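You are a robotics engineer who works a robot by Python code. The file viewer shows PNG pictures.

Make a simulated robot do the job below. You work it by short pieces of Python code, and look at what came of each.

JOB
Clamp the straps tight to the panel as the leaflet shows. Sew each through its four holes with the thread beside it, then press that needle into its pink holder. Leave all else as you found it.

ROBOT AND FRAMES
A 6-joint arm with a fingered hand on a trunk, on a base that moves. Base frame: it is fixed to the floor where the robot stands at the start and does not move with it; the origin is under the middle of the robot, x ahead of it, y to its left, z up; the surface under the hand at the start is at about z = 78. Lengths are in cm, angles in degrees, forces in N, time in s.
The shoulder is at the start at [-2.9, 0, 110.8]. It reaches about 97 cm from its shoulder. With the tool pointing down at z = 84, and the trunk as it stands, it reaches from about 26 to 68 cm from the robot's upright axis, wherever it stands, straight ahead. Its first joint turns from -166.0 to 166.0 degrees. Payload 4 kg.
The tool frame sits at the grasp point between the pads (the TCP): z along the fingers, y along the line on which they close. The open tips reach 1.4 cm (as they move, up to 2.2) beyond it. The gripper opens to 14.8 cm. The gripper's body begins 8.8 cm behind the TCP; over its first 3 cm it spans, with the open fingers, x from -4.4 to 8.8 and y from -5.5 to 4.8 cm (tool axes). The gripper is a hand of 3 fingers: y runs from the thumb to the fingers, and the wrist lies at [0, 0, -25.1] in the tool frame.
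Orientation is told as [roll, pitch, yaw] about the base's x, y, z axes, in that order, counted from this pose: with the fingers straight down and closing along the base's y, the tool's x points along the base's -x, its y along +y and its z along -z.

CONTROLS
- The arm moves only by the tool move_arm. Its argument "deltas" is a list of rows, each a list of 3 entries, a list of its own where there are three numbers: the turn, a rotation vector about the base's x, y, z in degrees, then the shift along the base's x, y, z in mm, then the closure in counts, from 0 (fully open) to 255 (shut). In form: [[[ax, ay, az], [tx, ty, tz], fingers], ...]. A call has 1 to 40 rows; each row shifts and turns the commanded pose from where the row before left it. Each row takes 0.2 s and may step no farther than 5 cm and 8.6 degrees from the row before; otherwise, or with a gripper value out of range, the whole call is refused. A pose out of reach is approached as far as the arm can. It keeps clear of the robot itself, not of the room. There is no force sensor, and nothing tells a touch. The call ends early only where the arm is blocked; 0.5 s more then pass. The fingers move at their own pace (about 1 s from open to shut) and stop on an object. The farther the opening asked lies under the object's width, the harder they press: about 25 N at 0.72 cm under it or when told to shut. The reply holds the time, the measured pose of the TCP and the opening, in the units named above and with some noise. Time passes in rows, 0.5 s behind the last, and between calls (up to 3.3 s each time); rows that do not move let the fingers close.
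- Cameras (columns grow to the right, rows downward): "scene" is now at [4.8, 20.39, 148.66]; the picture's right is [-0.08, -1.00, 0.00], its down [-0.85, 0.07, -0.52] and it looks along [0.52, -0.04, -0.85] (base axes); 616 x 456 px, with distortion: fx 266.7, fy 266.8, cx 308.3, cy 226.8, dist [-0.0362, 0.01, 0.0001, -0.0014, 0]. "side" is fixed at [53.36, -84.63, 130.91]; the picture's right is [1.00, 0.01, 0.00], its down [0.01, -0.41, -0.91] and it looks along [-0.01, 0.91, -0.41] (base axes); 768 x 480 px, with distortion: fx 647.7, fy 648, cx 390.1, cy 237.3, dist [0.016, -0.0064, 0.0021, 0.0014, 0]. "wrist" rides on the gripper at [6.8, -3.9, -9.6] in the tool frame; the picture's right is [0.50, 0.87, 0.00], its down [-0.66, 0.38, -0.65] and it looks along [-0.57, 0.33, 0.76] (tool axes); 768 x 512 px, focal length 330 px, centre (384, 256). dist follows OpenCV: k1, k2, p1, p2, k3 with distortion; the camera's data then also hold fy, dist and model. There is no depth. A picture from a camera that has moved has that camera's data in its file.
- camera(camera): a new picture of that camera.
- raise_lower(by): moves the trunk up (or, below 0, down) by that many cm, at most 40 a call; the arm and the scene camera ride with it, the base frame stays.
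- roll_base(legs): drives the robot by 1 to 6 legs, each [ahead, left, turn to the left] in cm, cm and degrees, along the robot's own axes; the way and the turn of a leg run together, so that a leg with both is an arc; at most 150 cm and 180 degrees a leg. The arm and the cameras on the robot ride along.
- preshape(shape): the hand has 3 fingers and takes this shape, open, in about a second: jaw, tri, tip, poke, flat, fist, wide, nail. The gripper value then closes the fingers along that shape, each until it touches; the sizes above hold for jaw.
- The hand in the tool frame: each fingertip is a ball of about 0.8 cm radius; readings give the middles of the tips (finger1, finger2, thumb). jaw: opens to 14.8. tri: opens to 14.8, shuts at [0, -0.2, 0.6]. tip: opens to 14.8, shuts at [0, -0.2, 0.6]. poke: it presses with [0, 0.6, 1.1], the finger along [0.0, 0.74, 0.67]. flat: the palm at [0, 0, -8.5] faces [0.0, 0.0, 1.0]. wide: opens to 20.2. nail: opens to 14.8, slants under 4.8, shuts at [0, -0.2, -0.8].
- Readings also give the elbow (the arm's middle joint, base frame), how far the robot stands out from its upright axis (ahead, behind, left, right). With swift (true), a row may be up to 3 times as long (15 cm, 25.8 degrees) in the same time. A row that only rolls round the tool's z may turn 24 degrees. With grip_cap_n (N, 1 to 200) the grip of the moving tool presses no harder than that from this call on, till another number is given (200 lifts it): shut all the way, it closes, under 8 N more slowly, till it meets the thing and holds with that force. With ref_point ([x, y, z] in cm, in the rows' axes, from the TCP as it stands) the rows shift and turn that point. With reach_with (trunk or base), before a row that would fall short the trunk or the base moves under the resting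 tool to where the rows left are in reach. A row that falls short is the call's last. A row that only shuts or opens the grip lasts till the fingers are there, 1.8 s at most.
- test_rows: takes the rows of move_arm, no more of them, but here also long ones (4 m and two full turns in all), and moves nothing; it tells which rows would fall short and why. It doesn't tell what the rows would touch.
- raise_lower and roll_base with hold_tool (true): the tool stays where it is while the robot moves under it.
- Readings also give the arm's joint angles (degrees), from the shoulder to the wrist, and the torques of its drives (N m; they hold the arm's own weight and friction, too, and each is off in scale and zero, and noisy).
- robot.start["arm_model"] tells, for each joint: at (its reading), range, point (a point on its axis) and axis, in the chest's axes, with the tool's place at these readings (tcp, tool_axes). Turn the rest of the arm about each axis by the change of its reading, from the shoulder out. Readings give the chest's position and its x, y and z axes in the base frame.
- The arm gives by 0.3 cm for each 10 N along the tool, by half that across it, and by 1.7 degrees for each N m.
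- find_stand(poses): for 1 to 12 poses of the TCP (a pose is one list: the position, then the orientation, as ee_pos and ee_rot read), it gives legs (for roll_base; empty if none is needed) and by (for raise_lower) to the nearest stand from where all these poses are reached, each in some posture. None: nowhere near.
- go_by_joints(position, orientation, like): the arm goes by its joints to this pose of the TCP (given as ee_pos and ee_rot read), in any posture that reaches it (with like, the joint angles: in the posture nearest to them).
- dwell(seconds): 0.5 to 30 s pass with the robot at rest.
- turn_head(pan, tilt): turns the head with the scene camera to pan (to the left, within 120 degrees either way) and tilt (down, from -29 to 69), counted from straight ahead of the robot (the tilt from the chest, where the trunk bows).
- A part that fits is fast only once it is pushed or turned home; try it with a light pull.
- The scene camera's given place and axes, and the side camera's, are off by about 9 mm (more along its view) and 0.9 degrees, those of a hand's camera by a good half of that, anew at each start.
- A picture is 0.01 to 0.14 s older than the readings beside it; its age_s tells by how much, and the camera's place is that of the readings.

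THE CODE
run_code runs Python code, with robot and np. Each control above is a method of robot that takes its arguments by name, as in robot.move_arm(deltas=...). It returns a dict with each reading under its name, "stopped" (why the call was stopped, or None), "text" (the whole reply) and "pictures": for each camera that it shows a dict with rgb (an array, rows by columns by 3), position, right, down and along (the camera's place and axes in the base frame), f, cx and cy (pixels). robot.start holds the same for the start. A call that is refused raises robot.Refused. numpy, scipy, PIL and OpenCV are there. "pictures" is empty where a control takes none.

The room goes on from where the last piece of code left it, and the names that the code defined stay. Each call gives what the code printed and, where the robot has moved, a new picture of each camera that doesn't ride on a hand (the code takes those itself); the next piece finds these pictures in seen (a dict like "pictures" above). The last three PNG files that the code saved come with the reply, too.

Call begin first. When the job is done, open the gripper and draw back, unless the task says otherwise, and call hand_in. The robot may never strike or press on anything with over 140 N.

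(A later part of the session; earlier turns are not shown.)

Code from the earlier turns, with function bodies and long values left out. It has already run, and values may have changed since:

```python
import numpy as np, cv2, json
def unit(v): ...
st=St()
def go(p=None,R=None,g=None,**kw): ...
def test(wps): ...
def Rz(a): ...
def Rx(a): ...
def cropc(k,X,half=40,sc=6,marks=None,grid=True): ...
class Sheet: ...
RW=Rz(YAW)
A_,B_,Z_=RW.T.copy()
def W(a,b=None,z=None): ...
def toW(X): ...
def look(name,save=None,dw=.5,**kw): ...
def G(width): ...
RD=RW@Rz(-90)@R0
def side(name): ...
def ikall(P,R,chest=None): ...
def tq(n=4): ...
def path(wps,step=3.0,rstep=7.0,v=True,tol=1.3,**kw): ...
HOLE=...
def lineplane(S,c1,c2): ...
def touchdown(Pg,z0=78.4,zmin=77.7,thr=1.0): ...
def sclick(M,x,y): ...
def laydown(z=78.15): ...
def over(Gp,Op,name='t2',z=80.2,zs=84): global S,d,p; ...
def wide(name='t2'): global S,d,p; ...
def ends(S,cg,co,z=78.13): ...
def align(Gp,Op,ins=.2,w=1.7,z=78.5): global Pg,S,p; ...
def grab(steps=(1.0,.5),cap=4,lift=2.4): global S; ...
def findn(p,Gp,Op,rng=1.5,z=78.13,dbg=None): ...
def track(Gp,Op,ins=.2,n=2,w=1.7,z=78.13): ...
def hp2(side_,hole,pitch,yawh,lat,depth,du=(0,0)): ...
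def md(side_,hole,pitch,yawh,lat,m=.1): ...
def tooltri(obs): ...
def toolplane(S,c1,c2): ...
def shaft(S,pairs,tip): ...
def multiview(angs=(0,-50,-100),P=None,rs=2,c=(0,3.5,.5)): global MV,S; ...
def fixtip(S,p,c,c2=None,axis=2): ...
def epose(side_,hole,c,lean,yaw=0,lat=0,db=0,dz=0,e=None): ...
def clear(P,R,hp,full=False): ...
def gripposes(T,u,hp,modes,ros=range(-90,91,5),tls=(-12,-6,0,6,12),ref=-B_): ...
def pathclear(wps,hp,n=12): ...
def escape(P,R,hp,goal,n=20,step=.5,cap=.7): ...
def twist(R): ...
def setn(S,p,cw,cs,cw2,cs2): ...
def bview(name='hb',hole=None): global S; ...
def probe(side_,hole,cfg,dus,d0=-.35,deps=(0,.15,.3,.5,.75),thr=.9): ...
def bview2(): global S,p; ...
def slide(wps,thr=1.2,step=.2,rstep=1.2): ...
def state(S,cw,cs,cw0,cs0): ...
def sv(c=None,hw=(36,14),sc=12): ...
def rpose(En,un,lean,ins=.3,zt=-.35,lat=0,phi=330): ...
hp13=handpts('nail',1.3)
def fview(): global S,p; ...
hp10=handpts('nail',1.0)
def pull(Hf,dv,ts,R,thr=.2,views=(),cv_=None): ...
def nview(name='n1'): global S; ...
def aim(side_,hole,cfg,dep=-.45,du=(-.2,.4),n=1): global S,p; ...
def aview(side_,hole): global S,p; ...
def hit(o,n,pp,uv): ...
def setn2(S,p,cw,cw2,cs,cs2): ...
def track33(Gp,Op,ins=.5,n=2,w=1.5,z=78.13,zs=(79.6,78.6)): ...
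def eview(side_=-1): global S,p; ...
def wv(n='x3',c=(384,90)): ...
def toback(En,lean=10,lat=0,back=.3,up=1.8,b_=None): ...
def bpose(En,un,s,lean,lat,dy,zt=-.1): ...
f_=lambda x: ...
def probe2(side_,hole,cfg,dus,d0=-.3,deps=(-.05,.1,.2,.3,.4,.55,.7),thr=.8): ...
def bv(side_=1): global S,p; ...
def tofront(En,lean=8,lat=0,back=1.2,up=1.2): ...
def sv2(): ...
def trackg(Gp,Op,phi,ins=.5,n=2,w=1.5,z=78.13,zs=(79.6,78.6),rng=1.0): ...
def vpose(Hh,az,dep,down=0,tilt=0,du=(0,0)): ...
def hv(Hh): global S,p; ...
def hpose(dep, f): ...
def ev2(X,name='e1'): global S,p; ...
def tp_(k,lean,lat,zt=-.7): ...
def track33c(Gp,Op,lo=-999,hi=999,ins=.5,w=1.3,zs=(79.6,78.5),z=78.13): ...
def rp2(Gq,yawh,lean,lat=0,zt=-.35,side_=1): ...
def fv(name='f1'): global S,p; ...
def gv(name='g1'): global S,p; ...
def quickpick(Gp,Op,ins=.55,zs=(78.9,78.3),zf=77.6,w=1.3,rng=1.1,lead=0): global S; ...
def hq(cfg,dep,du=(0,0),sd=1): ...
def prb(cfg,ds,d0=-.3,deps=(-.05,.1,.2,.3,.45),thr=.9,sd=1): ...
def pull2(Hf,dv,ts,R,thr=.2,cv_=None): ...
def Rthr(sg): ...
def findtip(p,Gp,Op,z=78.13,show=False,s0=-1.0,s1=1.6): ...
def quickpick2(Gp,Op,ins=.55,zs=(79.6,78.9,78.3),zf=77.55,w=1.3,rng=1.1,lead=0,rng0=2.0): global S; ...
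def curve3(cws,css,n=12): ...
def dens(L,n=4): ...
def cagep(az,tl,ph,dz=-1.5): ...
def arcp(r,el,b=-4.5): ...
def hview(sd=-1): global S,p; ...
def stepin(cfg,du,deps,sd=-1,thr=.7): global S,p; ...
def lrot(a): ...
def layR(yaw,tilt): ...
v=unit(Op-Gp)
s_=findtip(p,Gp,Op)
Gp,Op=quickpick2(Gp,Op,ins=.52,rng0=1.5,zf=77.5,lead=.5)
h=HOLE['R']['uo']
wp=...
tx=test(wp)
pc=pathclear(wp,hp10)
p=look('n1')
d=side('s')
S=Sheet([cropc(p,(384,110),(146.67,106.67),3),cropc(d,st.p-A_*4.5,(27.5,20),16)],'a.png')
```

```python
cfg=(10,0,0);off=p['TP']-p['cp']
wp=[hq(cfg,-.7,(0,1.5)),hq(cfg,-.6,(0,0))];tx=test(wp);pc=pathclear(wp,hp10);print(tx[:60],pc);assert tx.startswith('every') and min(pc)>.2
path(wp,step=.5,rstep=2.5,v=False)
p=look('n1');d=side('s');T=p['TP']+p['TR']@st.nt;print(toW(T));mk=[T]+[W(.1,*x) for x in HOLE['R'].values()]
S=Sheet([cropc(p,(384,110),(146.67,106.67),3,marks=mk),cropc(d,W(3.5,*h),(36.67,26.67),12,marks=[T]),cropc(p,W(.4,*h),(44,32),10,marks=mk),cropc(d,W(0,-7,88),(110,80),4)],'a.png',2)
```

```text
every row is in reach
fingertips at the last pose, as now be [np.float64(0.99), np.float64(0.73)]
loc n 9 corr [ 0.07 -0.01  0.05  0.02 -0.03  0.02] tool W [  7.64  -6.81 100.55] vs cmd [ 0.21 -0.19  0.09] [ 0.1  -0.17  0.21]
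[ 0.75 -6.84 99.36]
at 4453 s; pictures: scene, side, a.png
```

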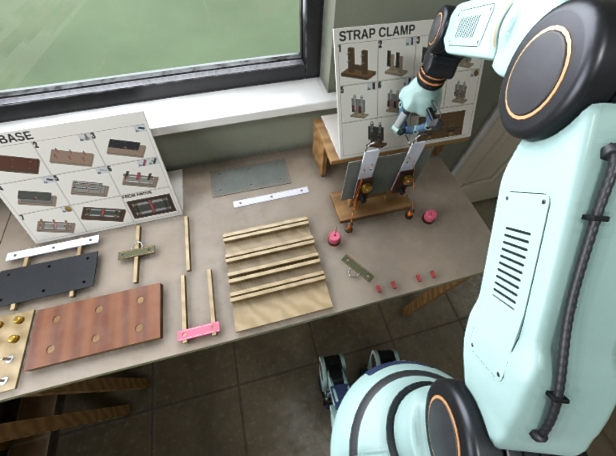

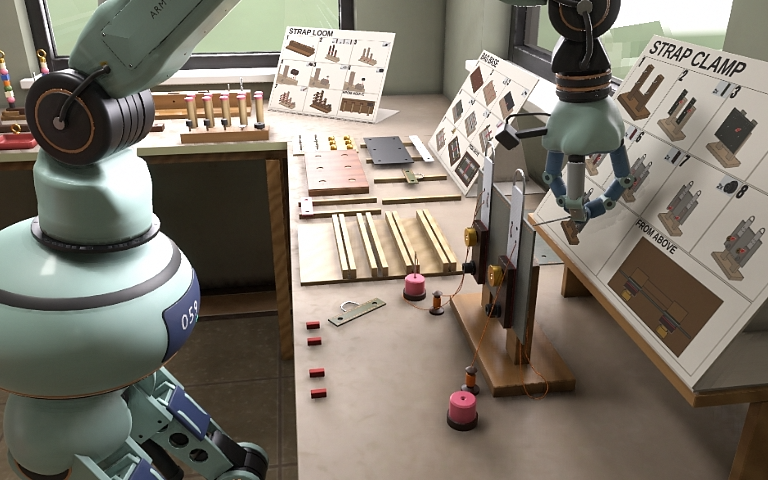

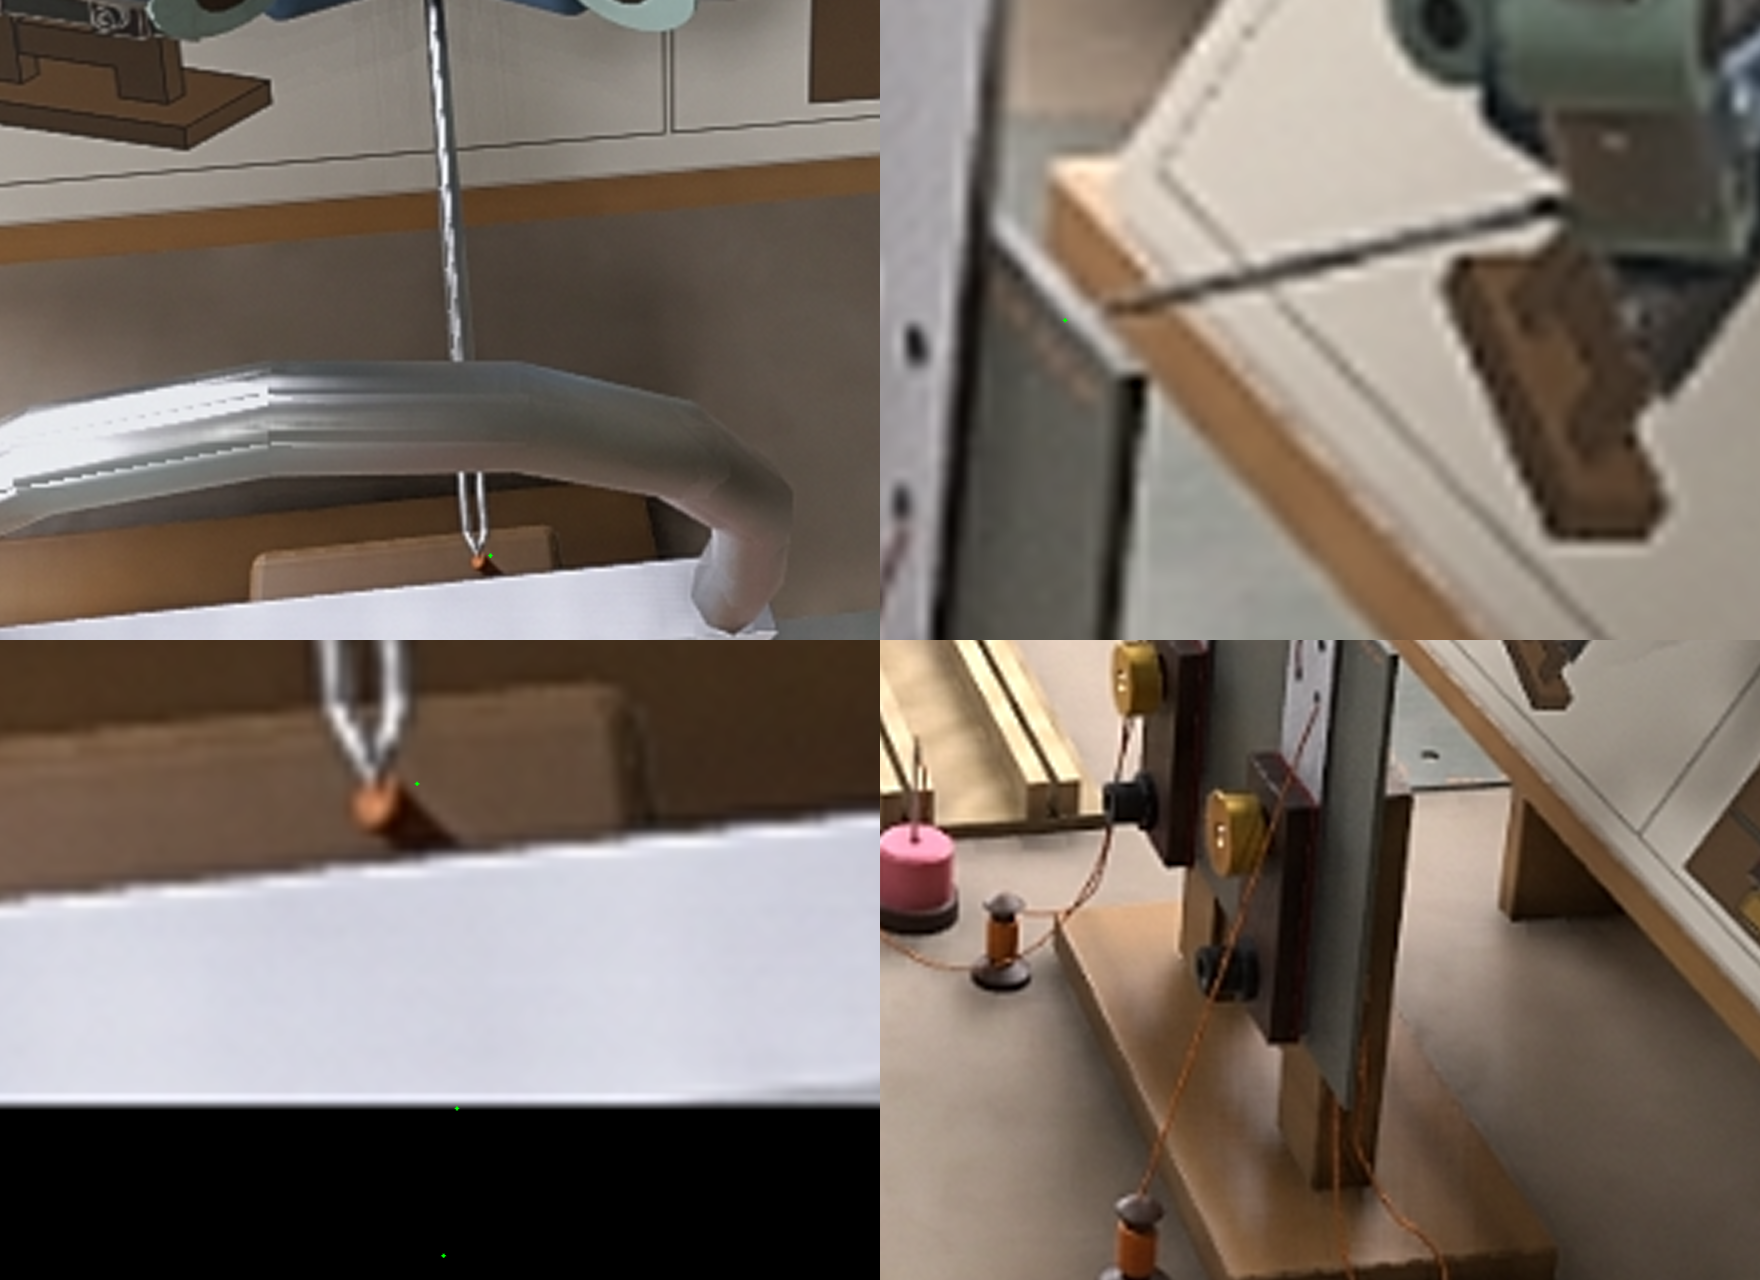

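```python
setn2(S,p,(477,561),(436,5),(1115,309),(1550,205))
off=p['TP']-p['cp'];du=(-.1,-.04)
go(*hq(cfg,-.5,du),step=.2,rstep=1,v=False);p=look('n1',v=False);print(p['nloc'],toW(p['TP']+p['TR']@st.nt),(p['TP']-p['cp'])@RW);off=p['TP']-p['cp']
r_=prb(cfg,[du],d0=-.3,deps=(-.1,0,.1,.2,.3,.45),thr=.75)
p=look('n1',v=False);d=side('s');T=p['TP']+p['TR']@st.nt;print(toW(T),p['nloc']);mk=[T,p['TP']+p['TR']@(st.nt*.7+st.ng*.3)]
S=Sheet([cropc(p,(384,110),(146.67,106.67),3,marks=mk),cropc(d,W(2.5,*h),(36.67,26.67),12,marks=mk+[W(.1,*h)])],'a.png',2)
```

```text
lead [ 5.82 -3.91  0.34] [ 0.73 -6.72 99.28] held [-0.12  0.04 -0.14] pitch up -3.9 dir -33.6
10 [ 0.55 -6.96 99.29] [ 0.17 -0.2   0.04]
du [-0.1  -0.04] depth 0.45 F [0.1, 0.3, 0.2, 0.3, 0.1, 0.0] [ 0.1  -0.2   0.12  0.23  0.02 -0.01 -0.04]
[-0.39 -6.97 99.25] 7
at 4459 s; pictures: scene, side, a.png
```

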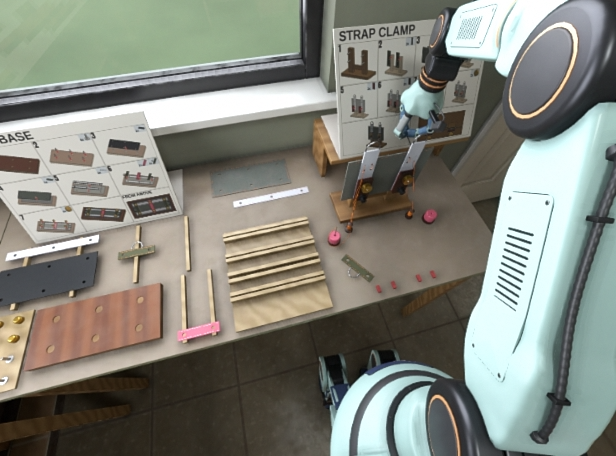

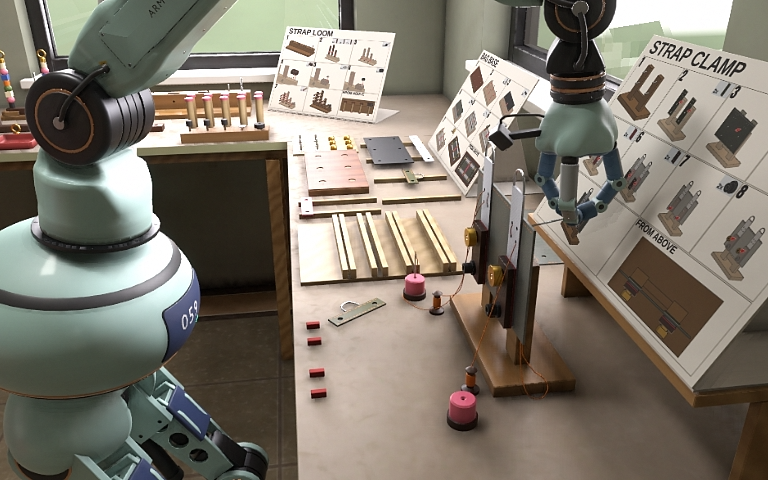

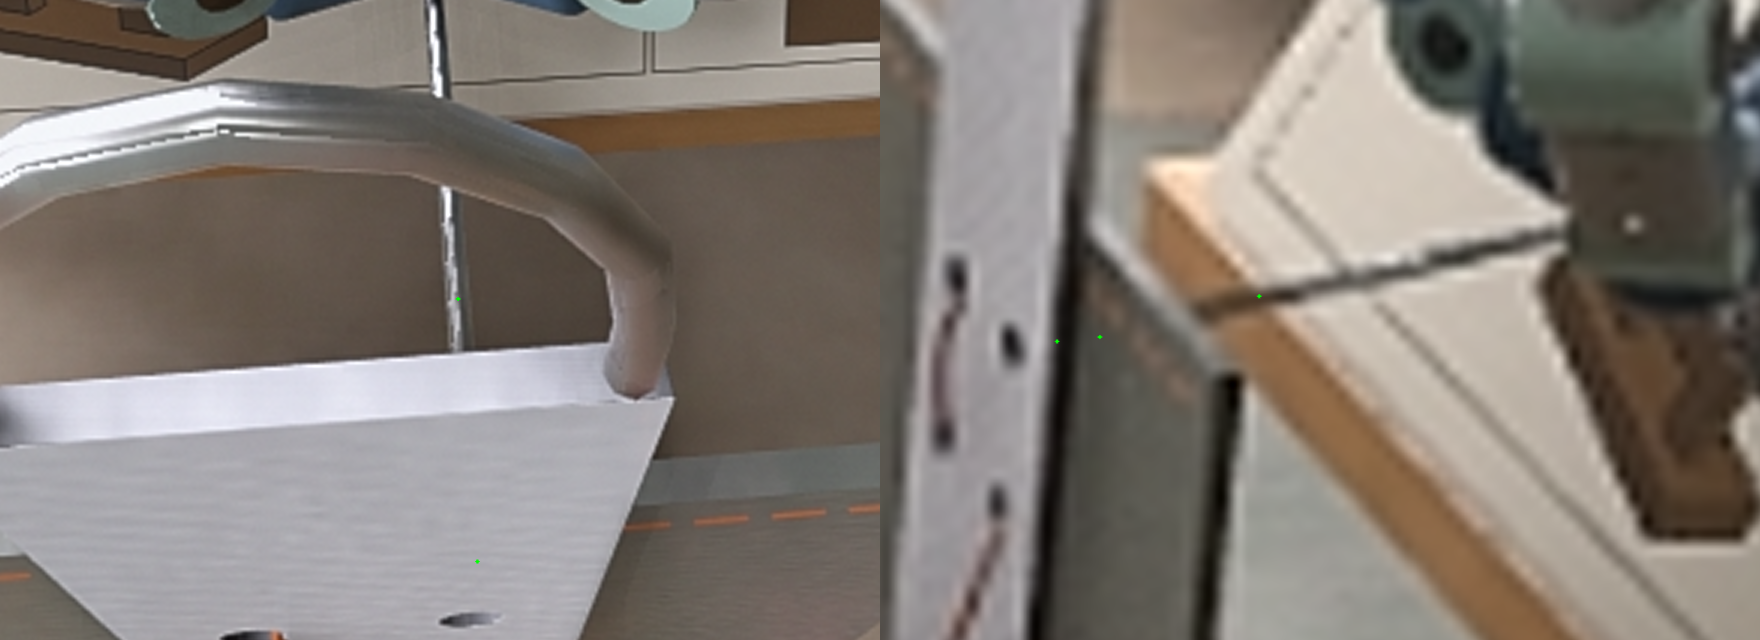

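```python
d2=(-.05,-.03)
ok=slide([hq((8,0,0),.65,d2),hq((6,0,0),1.0,d2),hq((5,0,0),1.4,d2),hq((2,0,0),1.9,d2)],thr=1.0,step=.07)
ev2(W(-1.3,*h))
```

```text
F6 [-0.1, -0.3, 0.4, 0.4, 0.4, 0.6, 0.0, 0.6, 0.4, 0.2, 0.4, 0.6, 0.6, 0.9, 1.0]
nloc 4 off [ 0.21 -0.26  0.17]
at 4470 s; pictures: scene, side, a.png
```

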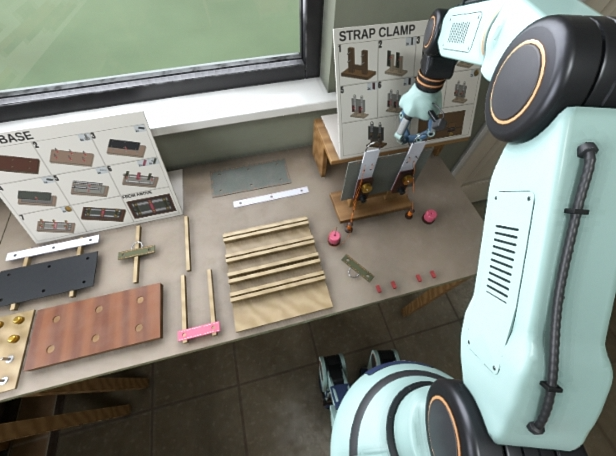

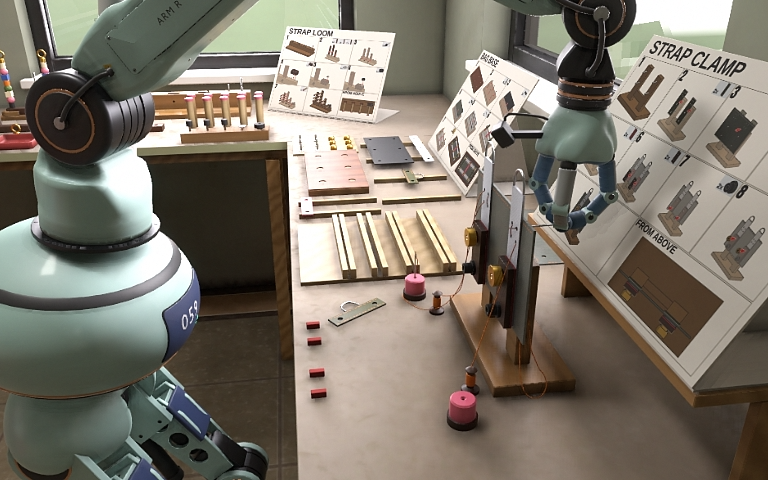

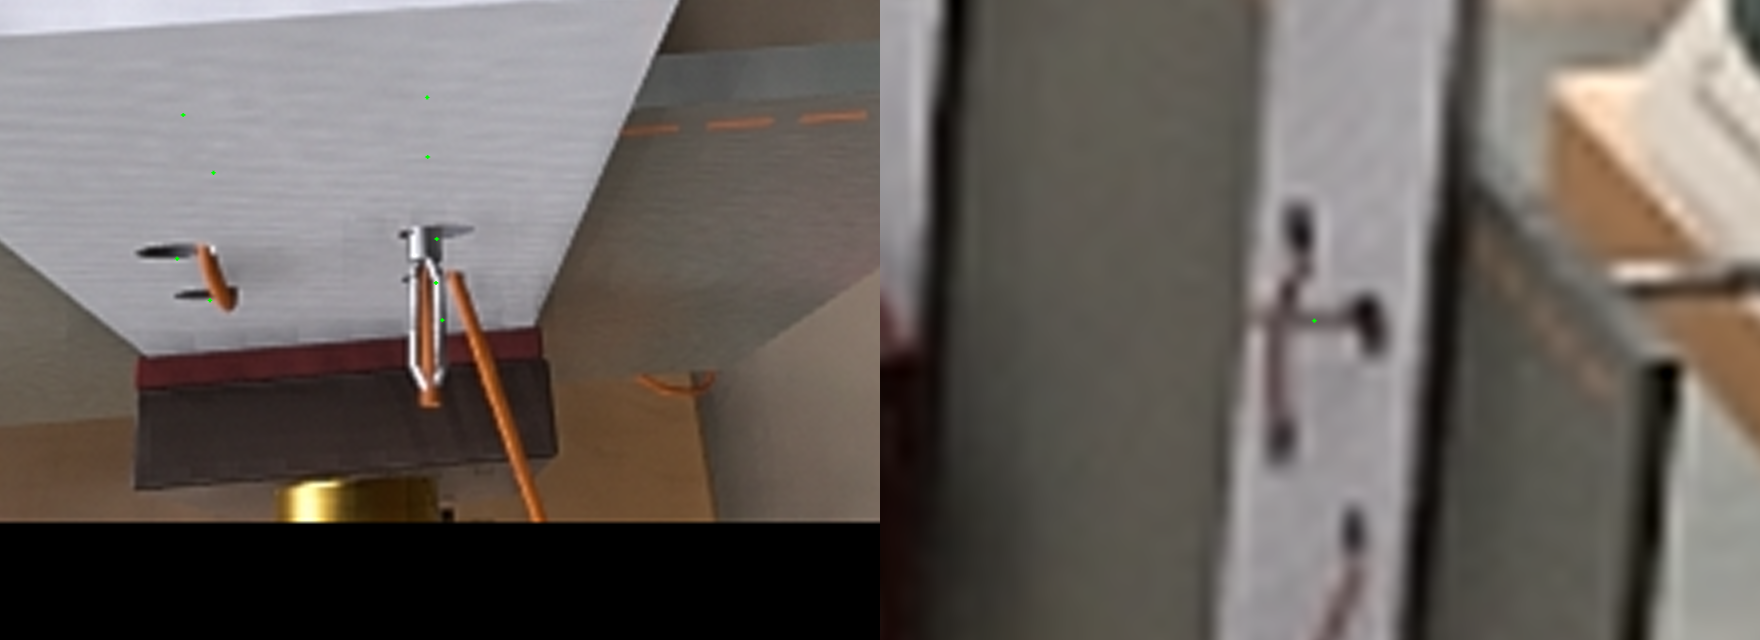

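```python
off=p['TP']-p['cp'];pin=st.ng+unit(st.nt-st.ng)*.6;q_=toW(st.p+off+st.R@pin);print(pin,q_,q_[1]-h[0],q_[2]-h[1])
def eq(c,ln,yw,lat,db,dz):
    P_,R_=epose(1,h,c,ln,yw,lat,db,dz,pin);return P_-off,R_
seq=[(4.3,3,-116,0,-.08,.15),(3.5,9,-117,0,-.08,.15),(3,13,-118,0,-.08,.17),(2.5,17,-120,0,-.08,.2),(2.25,19.5,-120,0,-.08,.22),(2.0,21,-120,0,-.08,.25)]
for s_ in seq: c_=clear(*epose(1,h,*s_,pin),hp10,True);print(s_[:2],c_[0],c_[1],c_[3])
wp=[eq(*s_) for s_ in seq[:5]];tx=test(wp);print(tx[:40]);assert tx.startswith('every')
ok=slide(wp,thr=3.2)
ev2(W(-4.2,*h))
```

```text
[ 0.38 -0.29 -0.1 ] [ 4.78 -6.97 99.5 ] -0.11245806909393341 0.28257055611260284
(4.3, 3) 2.06 [ 3.24  1.87 -1.77  0.8 ] 1.23
(3.5, 9) 1.56 [ 2.94  1.7  -1.32  0.8 ] 1.3
(3, 13) 1.23 [ 2.94  1.7  -1.32  0.8 ] 1.35
(2.5, 17) 0.97 [ 2.94  1.7  -1.32  0.8 ] 1.43
(2.25, 19.5) 0.82 [ 2.94  1.7  -1.32  0.8 ] 1.44
(2.0, 21) 0.64 [ 2.94  1.7  -1.32  0.8 ] 1.55
every row is in reach
fingertips at the 
F6 [0.0, 0.2, -0.1, -0.4, 0.3, 0.2, 0.5, 1.7, 1.7, 1.8, 1.5, 1.7, 2.3]
nloc 4 off [ 0.13 -0.26  0.14]
at 4482 s; pictures: scene, side, a.png
```

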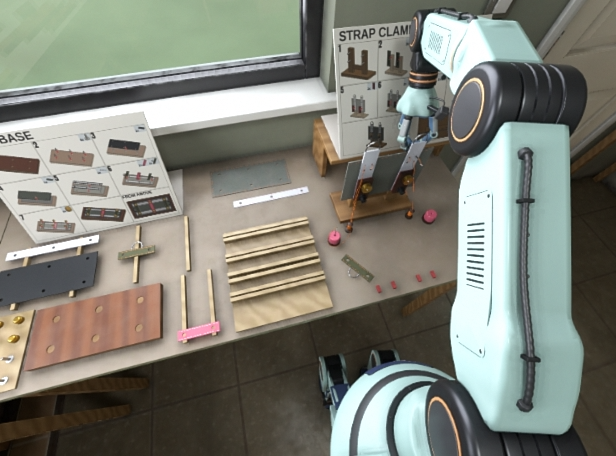

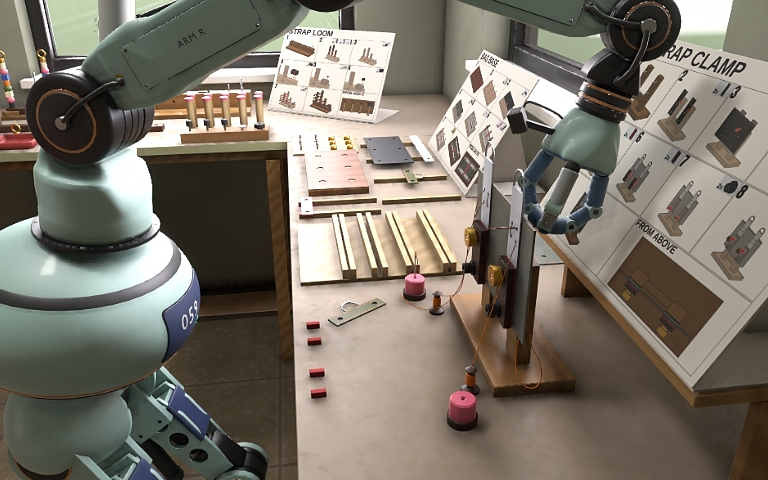

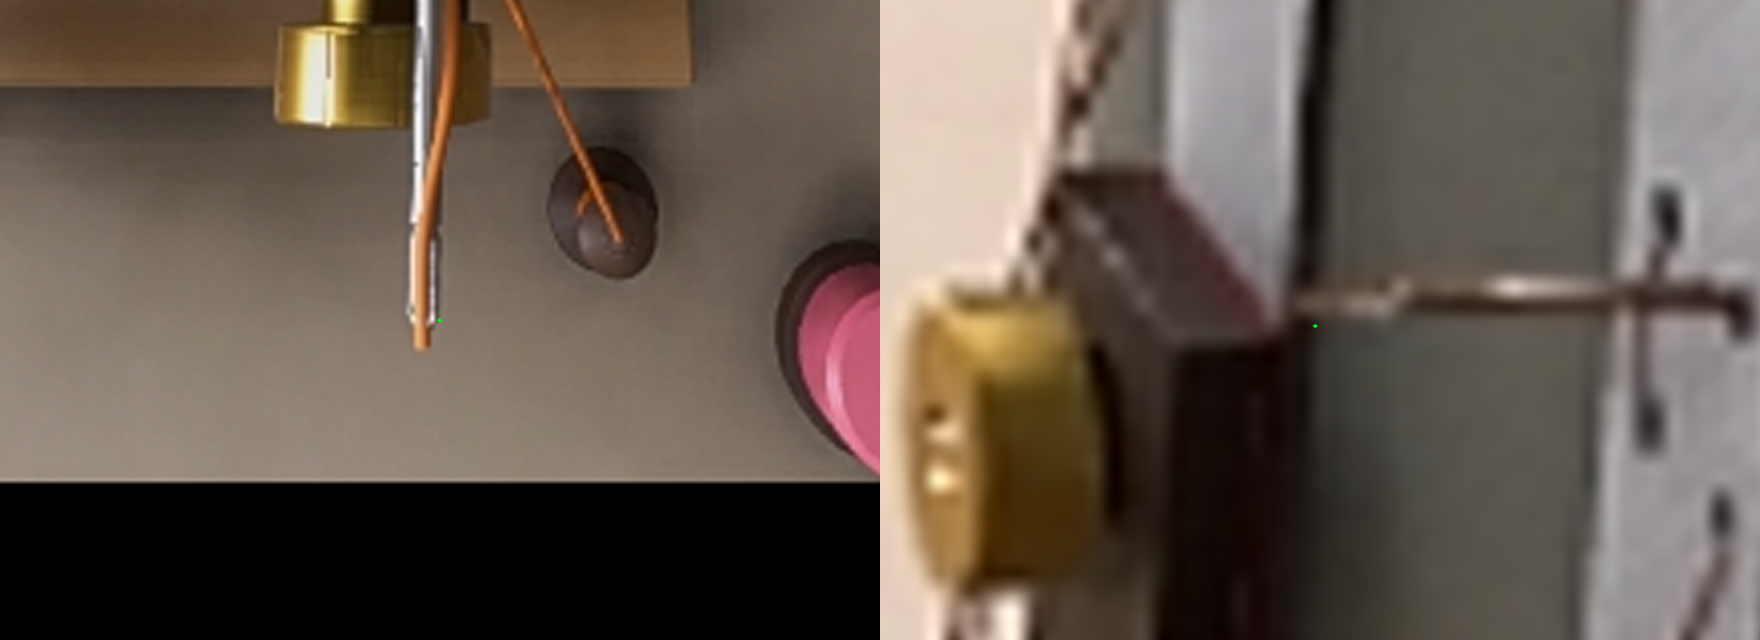

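```python
import inspect,time
print(toW(st.p),st.g,off,h)
```

```text
[ 2.56 -6.61 99.01] 255 [ 0.25 -0.22  0.17] (-6.86, 99.22)
at 4482 s; pictures: none, as the robot has not moved
```

```python
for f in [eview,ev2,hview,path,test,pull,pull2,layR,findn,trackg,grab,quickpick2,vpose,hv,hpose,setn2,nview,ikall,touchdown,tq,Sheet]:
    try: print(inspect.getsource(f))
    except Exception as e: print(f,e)
fv('r4a')
```

```text
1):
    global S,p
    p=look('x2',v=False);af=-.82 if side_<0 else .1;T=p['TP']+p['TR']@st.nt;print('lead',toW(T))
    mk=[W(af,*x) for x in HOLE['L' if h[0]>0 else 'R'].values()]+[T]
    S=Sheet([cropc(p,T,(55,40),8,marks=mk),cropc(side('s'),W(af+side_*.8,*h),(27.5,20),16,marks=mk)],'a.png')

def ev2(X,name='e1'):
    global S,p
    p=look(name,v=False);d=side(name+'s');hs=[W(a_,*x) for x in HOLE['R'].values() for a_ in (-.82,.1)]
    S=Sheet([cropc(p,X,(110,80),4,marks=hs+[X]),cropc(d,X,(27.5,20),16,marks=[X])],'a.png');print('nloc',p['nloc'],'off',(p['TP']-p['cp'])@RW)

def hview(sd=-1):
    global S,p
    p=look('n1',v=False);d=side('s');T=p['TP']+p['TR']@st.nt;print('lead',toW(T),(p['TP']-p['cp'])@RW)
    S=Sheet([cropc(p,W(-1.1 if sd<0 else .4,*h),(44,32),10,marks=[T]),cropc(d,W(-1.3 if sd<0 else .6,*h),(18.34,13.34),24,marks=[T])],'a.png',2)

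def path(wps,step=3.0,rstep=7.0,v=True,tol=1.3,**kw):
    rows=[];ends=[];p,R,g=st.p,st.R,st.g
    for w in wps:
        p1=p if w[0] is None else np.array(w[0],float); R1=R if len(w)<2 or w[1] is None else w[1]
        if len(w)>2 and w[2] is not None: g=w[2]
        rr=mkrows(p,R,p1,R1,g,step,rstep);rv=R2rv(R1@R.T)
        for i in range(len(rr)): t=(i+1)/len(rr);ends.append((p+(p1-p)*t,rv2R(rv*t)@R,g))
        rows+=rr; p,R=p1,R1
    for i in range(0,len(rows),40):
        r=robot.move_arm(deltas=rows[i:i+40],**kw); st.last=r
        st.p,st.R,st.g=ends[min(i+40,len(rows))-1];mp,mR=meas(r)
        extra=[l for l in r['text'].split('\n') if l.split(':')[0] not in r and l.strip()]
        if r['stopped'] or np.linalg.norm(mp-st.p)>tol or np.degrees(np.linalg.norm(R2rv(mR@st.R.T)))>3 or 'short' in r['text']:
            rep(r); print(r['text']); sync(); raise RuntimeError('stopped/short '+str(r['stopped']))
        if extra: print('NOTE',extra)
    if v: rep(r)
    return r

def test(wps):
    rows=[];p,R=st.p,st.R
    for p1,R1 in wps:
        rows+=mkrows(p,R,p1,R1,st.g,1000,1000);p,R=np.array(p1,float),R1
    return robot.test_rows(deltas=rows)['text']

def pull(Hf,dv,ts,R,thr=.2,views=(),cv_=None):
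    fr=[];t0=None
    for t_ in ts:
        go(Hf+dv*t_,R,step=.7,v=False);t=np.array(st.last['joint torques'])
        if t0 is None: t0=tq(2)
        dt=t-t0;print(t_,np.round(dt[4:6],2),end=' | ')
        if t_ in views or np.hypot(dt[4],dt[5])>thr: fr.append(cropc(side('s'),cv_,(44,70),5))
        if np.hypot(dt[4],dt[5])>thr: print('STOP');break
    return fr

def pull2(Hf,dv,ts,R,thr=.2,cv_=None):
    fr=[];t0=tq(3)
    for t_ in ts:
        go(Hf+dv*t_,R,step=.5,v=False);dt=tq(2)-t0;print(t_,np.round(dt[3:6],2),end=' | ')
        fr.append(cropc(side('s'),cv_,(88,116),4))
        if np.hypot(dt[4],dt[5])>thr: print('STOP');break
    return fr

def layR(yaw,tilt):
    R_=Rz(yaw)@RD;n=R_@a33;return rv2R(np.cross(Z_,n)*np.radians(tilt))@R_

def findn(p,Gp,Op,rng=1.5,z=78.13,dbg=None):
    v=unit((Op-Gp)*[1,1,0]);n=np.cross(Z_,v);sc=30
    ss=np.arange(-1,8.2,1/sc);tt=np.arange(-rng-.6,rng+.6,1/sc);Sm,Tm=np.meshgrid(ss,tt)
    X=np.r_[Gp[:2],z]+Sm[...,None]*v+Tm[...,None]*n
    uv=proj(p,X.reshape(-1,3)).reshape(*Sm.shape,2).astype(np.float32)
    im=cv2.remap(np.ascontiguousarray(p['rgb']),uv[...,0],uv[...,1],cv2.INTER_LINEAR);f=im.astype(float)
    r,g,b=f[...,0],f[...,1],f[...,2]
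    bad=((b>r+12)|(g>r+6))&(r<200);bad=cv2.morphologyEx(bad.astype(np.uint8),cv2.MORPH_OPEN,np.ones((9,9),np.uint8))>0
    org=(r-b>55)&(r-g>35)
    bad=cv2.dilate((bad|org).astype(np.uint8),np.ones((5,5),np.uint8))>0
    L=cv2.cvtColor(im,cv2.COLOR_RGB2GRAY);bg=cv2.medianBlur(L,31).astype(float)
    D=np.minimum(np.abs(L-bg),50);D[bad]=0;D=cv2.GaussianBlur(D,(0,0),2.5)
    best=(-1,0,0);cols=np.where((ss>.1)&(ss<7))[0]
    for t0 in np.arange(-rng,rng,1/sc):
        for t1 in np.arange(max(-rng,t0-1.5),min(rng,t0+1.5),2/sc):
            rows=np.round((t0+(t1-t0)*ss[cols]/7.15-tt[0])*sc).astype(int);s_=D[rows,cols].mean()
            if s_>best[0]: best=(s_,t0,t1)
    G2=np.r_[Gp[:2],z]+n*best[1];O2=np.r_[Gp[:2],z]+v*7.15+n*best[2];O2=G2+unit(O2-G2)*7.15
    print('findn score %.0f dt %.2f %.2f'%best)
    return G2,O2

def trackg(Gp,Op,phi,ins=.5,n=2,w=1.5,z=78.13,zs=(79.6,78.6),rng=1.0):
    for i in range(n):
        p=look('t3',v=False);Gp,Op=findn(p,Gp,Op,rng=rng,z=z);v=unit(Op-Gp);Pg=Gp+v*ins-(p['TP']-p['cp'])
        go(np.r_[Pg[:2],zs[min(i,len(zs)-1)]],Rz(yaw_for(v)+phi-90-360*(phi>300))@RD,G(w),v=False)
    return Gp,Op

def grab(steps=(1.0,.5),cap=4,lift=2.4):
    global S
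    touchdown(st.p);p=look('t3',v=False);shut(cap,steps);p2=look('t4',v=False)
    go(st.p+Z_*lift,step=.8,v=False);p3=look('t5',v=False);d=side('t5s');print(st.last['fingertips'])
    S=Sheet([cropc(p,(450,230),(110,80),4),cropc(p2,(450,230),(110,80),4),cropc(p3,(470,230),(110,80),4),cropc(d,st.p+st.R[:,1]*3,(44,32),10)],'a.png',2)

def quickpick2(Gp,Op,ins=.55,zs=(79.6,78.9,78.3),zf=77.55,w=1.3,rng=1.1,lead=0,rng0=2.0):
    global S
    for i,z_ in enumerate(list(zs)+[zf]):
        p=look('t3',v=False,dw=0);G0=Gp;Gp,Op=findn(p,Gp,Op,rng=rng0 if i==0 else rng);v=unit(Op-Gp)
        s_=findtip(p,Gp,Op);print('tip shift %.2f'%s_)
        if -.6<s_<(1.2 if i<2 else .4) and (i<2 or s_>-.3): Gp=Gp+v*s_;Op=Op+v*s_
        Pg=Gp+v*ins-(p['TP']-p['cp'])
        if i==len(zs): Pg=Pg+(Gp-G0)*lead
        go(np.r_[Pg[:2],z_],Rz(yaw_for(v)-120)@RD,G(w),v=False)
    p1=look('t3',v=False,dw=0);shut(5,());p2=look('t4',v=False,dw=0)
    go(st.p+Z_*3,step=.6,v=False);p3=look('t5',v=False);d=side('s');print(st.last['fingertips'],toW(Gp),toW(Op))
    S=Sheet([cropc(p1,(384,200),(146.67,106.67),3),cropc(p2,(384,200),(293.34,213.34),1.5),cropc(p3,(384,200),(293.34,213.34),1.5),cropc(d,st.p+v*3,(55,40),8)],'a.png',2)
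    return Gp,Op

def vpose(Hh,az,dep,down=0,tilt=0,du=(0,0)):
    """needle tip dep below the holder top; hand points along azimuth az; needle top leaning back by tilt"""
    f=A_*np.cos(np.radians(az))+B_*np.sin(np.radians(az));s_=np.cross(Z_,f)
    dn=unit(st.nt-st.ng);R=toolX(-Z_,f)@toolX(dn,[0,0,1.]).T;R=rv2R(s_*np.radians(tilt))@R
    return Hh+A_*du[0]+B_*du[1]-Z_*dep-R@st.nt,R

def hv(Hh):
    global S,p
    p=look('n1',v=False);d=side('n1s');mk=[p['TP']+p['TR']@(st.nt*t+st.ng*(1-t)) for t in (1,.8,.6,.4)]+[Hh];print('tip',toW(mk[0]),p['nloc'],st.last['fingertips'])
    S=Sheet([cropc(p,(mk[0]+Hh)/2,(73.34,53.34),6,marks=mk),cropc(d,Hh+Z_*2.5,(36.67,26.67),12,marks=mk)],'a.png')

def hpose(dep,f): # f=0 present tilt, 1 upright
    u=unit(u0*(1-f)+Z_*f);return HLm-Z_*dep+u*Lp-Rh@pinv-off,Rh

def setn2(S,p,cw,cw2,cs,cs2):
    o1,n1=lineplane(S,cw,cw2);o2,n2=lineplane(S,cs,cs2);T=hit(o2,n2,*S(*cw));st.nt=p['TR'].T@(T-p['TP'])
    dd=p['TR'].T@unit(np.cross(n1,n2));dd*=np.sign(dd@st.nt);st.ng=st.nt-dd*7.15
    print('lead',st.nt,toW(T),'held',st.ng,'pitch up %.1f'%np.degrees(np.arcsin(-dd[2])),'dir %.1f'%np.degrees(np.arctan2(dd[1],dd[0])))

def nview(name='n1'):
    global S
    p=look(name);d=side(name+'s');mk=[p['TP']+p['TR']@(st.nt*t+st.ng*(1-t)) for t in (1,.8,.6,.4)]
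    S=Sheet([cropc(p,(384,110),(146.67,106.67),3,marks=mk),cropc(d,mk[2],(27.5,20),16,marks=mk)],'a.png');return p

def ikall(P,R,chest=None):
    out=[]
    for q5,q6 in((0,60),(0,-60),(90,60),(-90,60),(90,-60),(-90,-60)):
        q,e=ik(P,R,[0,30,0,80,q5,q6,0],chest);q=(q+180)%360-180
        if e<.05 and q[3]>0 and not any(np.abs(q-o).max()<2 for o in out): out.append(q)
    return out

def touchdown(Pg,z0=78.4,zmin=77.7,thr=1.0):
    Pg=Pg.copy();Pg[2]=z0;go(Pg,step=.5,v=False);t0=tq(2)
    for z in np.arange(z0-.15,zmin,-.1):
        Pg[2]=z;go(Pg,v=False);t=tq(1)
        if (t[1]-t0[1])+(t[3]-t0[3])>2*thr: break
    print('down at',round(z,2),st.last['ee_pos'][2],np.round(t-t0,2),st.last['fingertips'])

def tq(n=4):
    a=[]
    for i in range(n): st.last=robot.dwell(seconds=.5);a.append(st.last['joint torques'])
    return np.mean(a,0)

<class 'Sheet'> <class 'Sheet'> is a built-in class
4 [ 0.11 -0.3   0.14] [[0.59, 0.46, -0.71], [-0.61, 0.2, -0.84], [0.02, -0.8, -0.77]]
at 4482 s; pictures: scene, side, a.png
```

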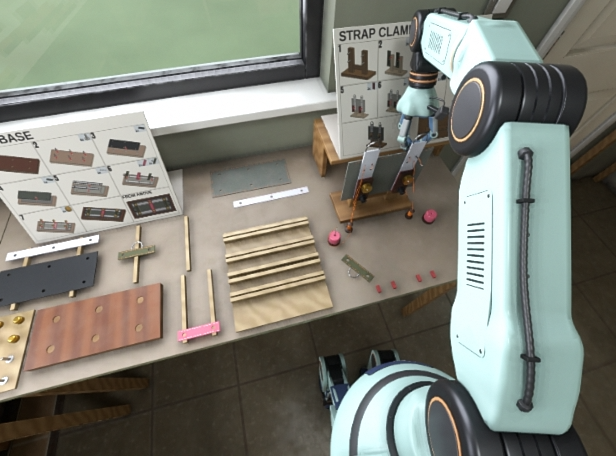

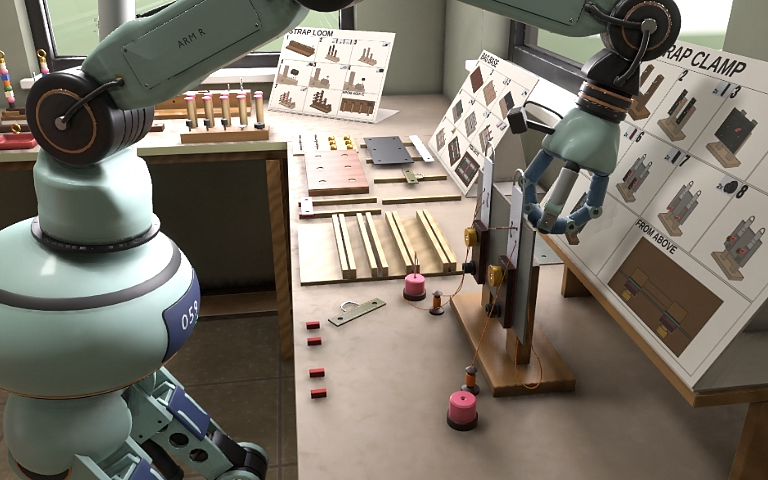

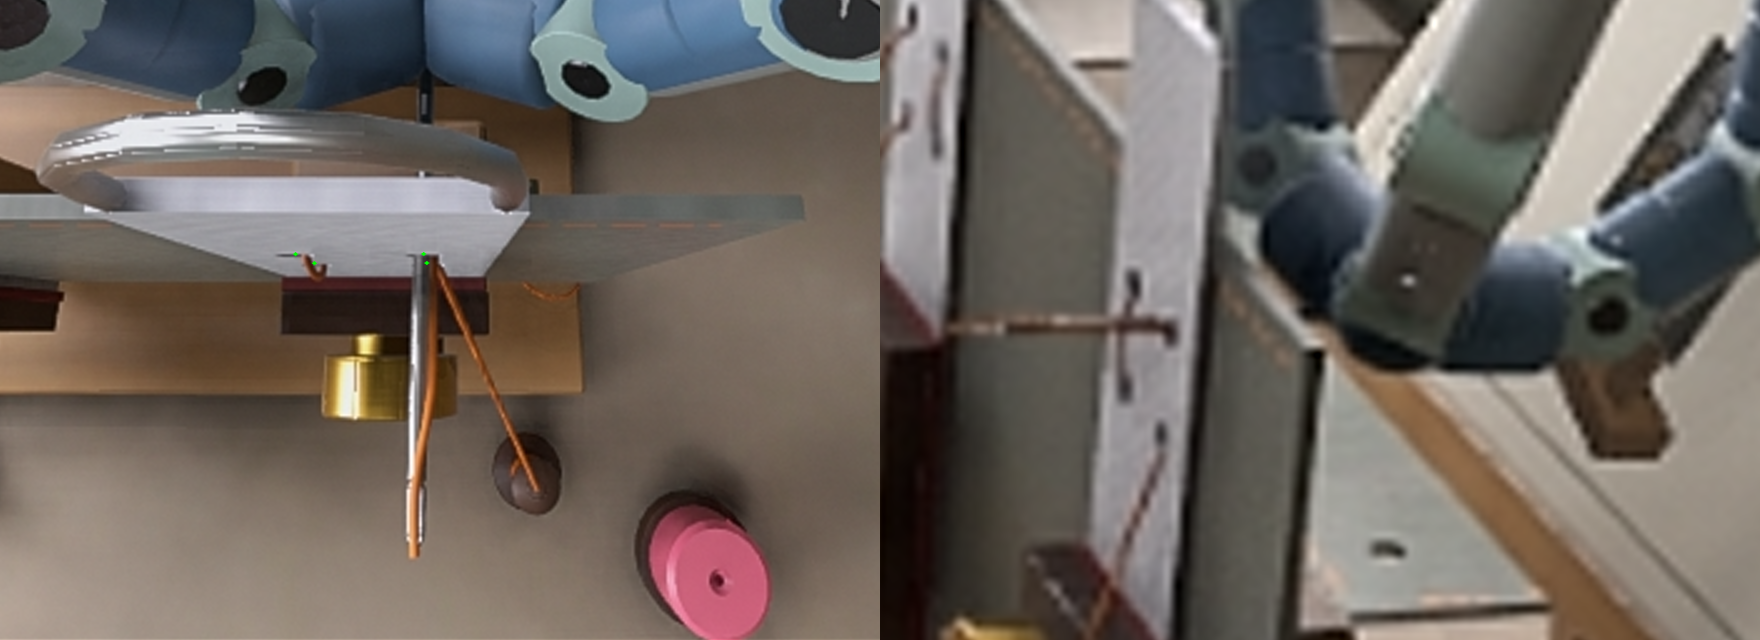

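```python
ok=slide([eq(2.12,20.5,-120,0,-.08,.28)],thr=2.5,step=.1)
p=look('r4b',v=False);d=side('r4bs');i1=[cropc(p,(384,128),(176,128),2.5),cropc(d,W(-1.5,*h),(55,40),8)]
go(g=G(.5),v=False);go(st.p+A_*.1,g=G(1.1),v=False);go(st.p+A_*1.0,v=False);st.g=G(1.3)
En=W(-4.5,-6.85,99.1)
tofront(En,lean=8,back=1.0,up=1.6)
p=look('r4c',v=False);d=side('r4cs')
S=Sheet(i1+[cropc(p,(384,160),(176,128),2.5,marks=[En]+[W(-.82,*x) for x in HOLE['R'].values()]),cropc(d,W(-1.5,*h),(55,40),8,marks=[En])],'a.png',2)
print(p['nloc'],(p['TP']-p['cp'])@RW,toW(st.p))
```

```text
F6 [0.4]
0 [-0.03 -0.25  0.15] [ -5.15  -6.85 100.34]
at 4495 s; pictures: scene, side, a.png
```

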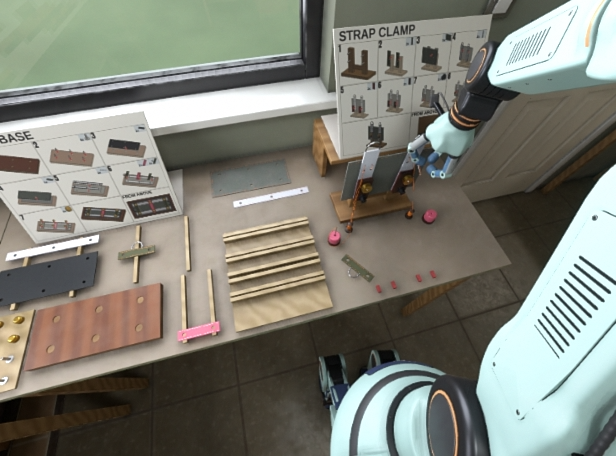

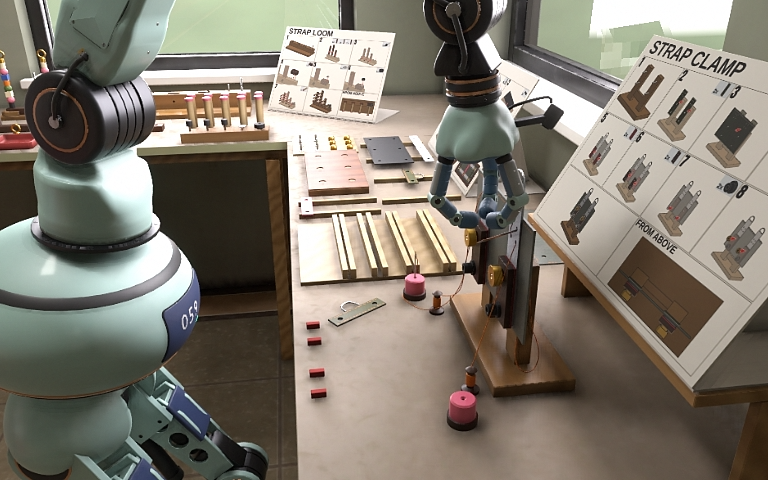

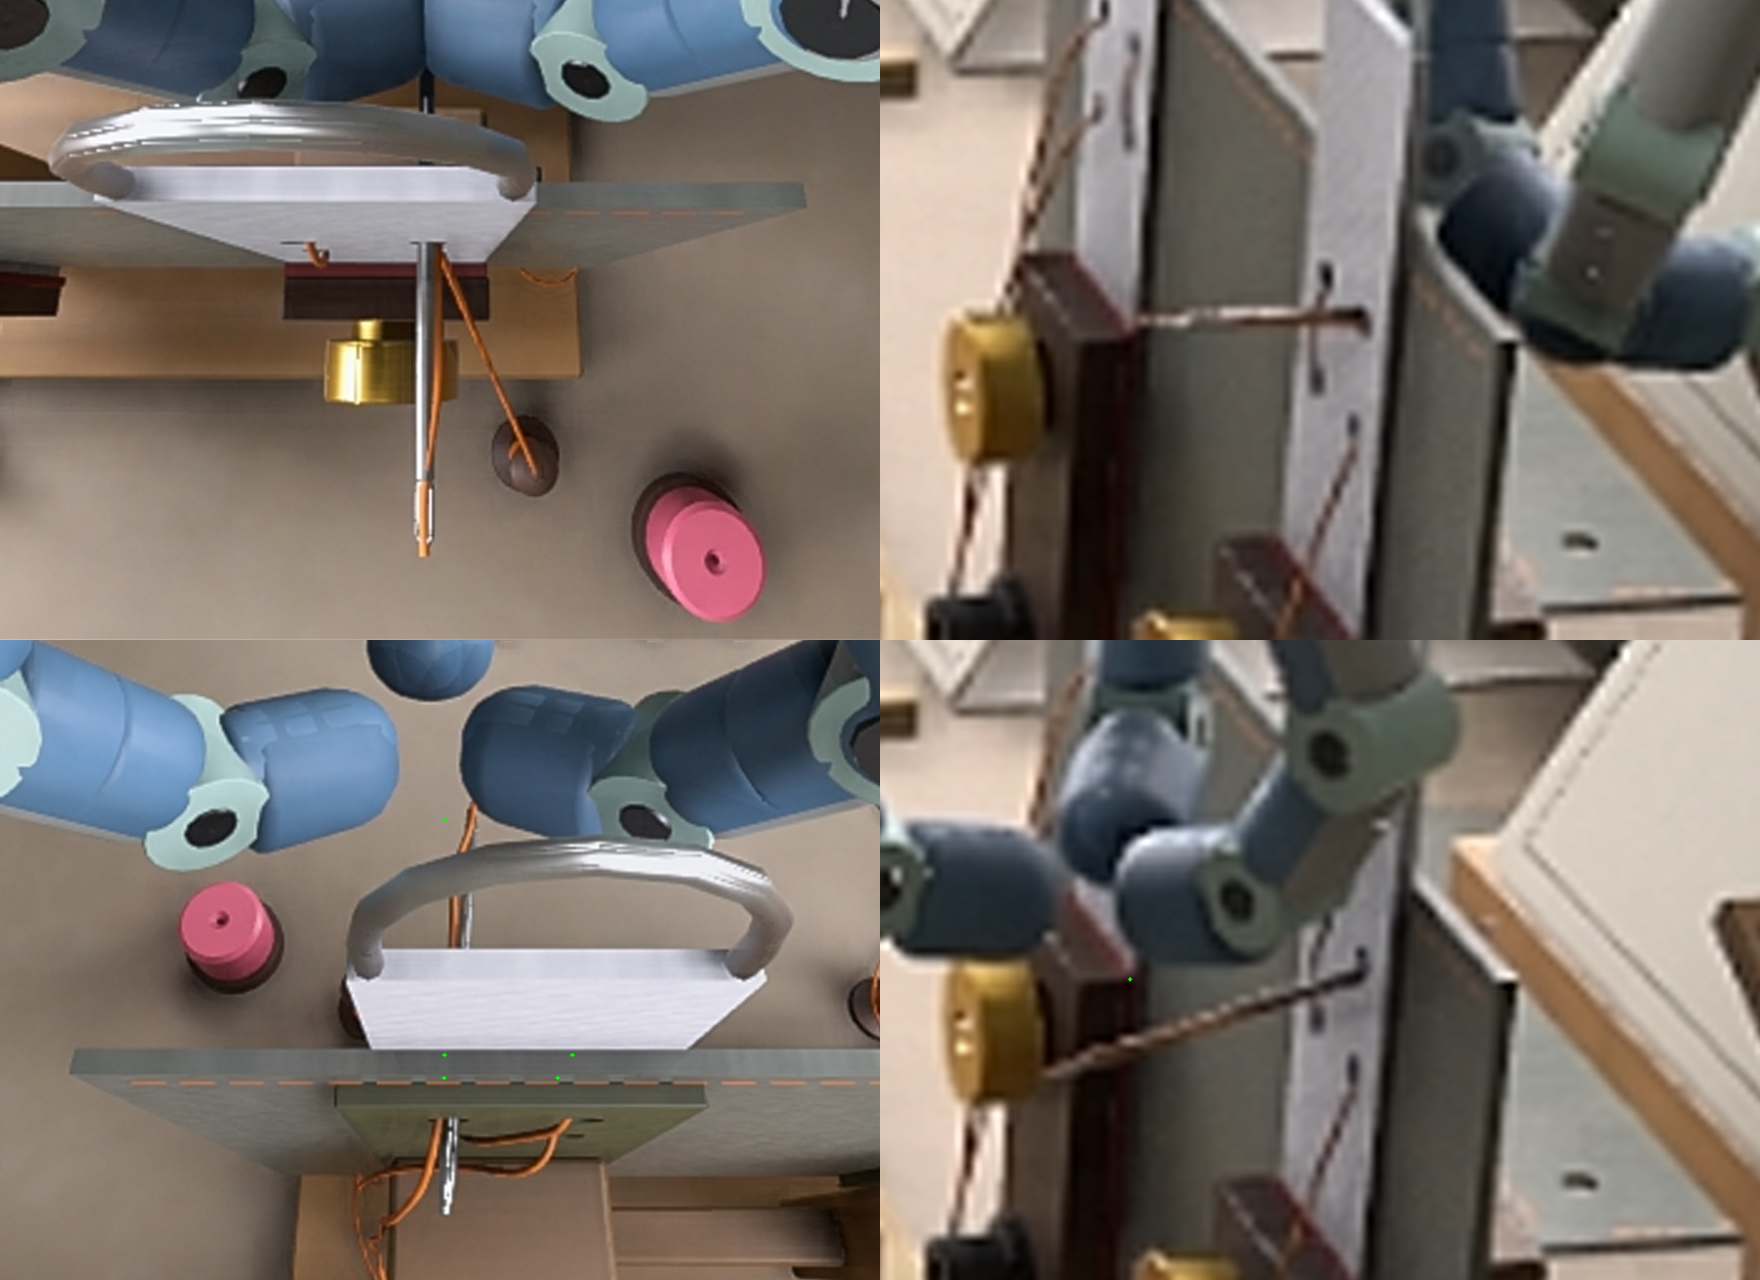

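```python
o1,n1=lineplane(S,(475,812),(450,1130));o2,n2=lineplane(S,(1042,1078),(1358,976))
Ee=hit(o1,n1,*S(1042,1078));Hh_=hit(o1,n1,*S(1358,976));Tt=hit(o2,n2,*S(447,1212))
print(toW(Ee),toW(Hh_),toW(Tt),np.linalg.norm(Tt-Ee));un=unit(Hh_-Ee);print(un@RW)
```

```text
[-5.6  -6.26 97.24] [-0.82 -6.7  98.86] [ 1.08 -6.83 99.47] 7.057850348902364
[ 0.94 -0.09  0.32]
at 4495 s; pictures: none, as the robot has not moved
```

```python
En=Ee.copy()
Pq,Rq=rpose(En,un,19,ins=.5,zt=-.45,phi=210)
wp=[(W(-7,-6.6,105),Rz(-120)@RD),(W(-9,-6.5,107),Rz(-60)@RD),(W(-9,-6.5,107),Rz(0)@RD),(W(-9,-6.5,107),Rz(60)@RD),(W(-9,-6.5,105),Rz(115)@RD),(Pq-Rq[:,2]*2.2,Rq)]
tx=test(wp+[(Pq,Rq)]);pc=pathclear(wp+[(Pq,Rq)],hp13);print(tx,pc,ikall(Pq,Rq))
assert 'every' in tx and min(pc)>.3
path(wp,step=3,rstep=8,v=False,tol=2)
p=look('r4d',v=False);d=side('r4ds');mk=[En,En+un*.9,En+un*2,En+un*4]
S=Sheet([cropc(p,En+un*1.5,(110,80),4,marks=mk+[W(-.82,*x) for x in HOLE['R'].values()]),cropc(d,W(-3,*h),(55,40),8,marks=mk)],'a.png',2)
print(p['nloc'],(p['TP']-p['cp'])@RW,toW(st.p),st.last['joint angles'])
```

```text
every row is in reach
fingertips at the last pose, as now bent (base frame): [[62.3, -11.9, 97.4], [64.2, -10.5, 98.1], [64.5, -13.0, 98.1]] [np.float64(1.89), np.float64(3.32), np.float64(3.75), np.float64(3.75), np.float64(3.57), np.float64(2.63), np.float64(1.87)] [array([  16.54,   14.96,    0.  ,  114.87,   21.1 ,   25.62, -158.26]), array([  16.54,   14.96,    0.  ,  114.87, -158.92,  -25.63,   21.76])]
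22 [ 0.02 -0.29  0.22] [-5.69 -6.25 99.05] [17.4, 12.1, 0.0, 114.6, 19.6, 28.9, -157.2]
at 4503 s; pictures: scene, side, a.png
```

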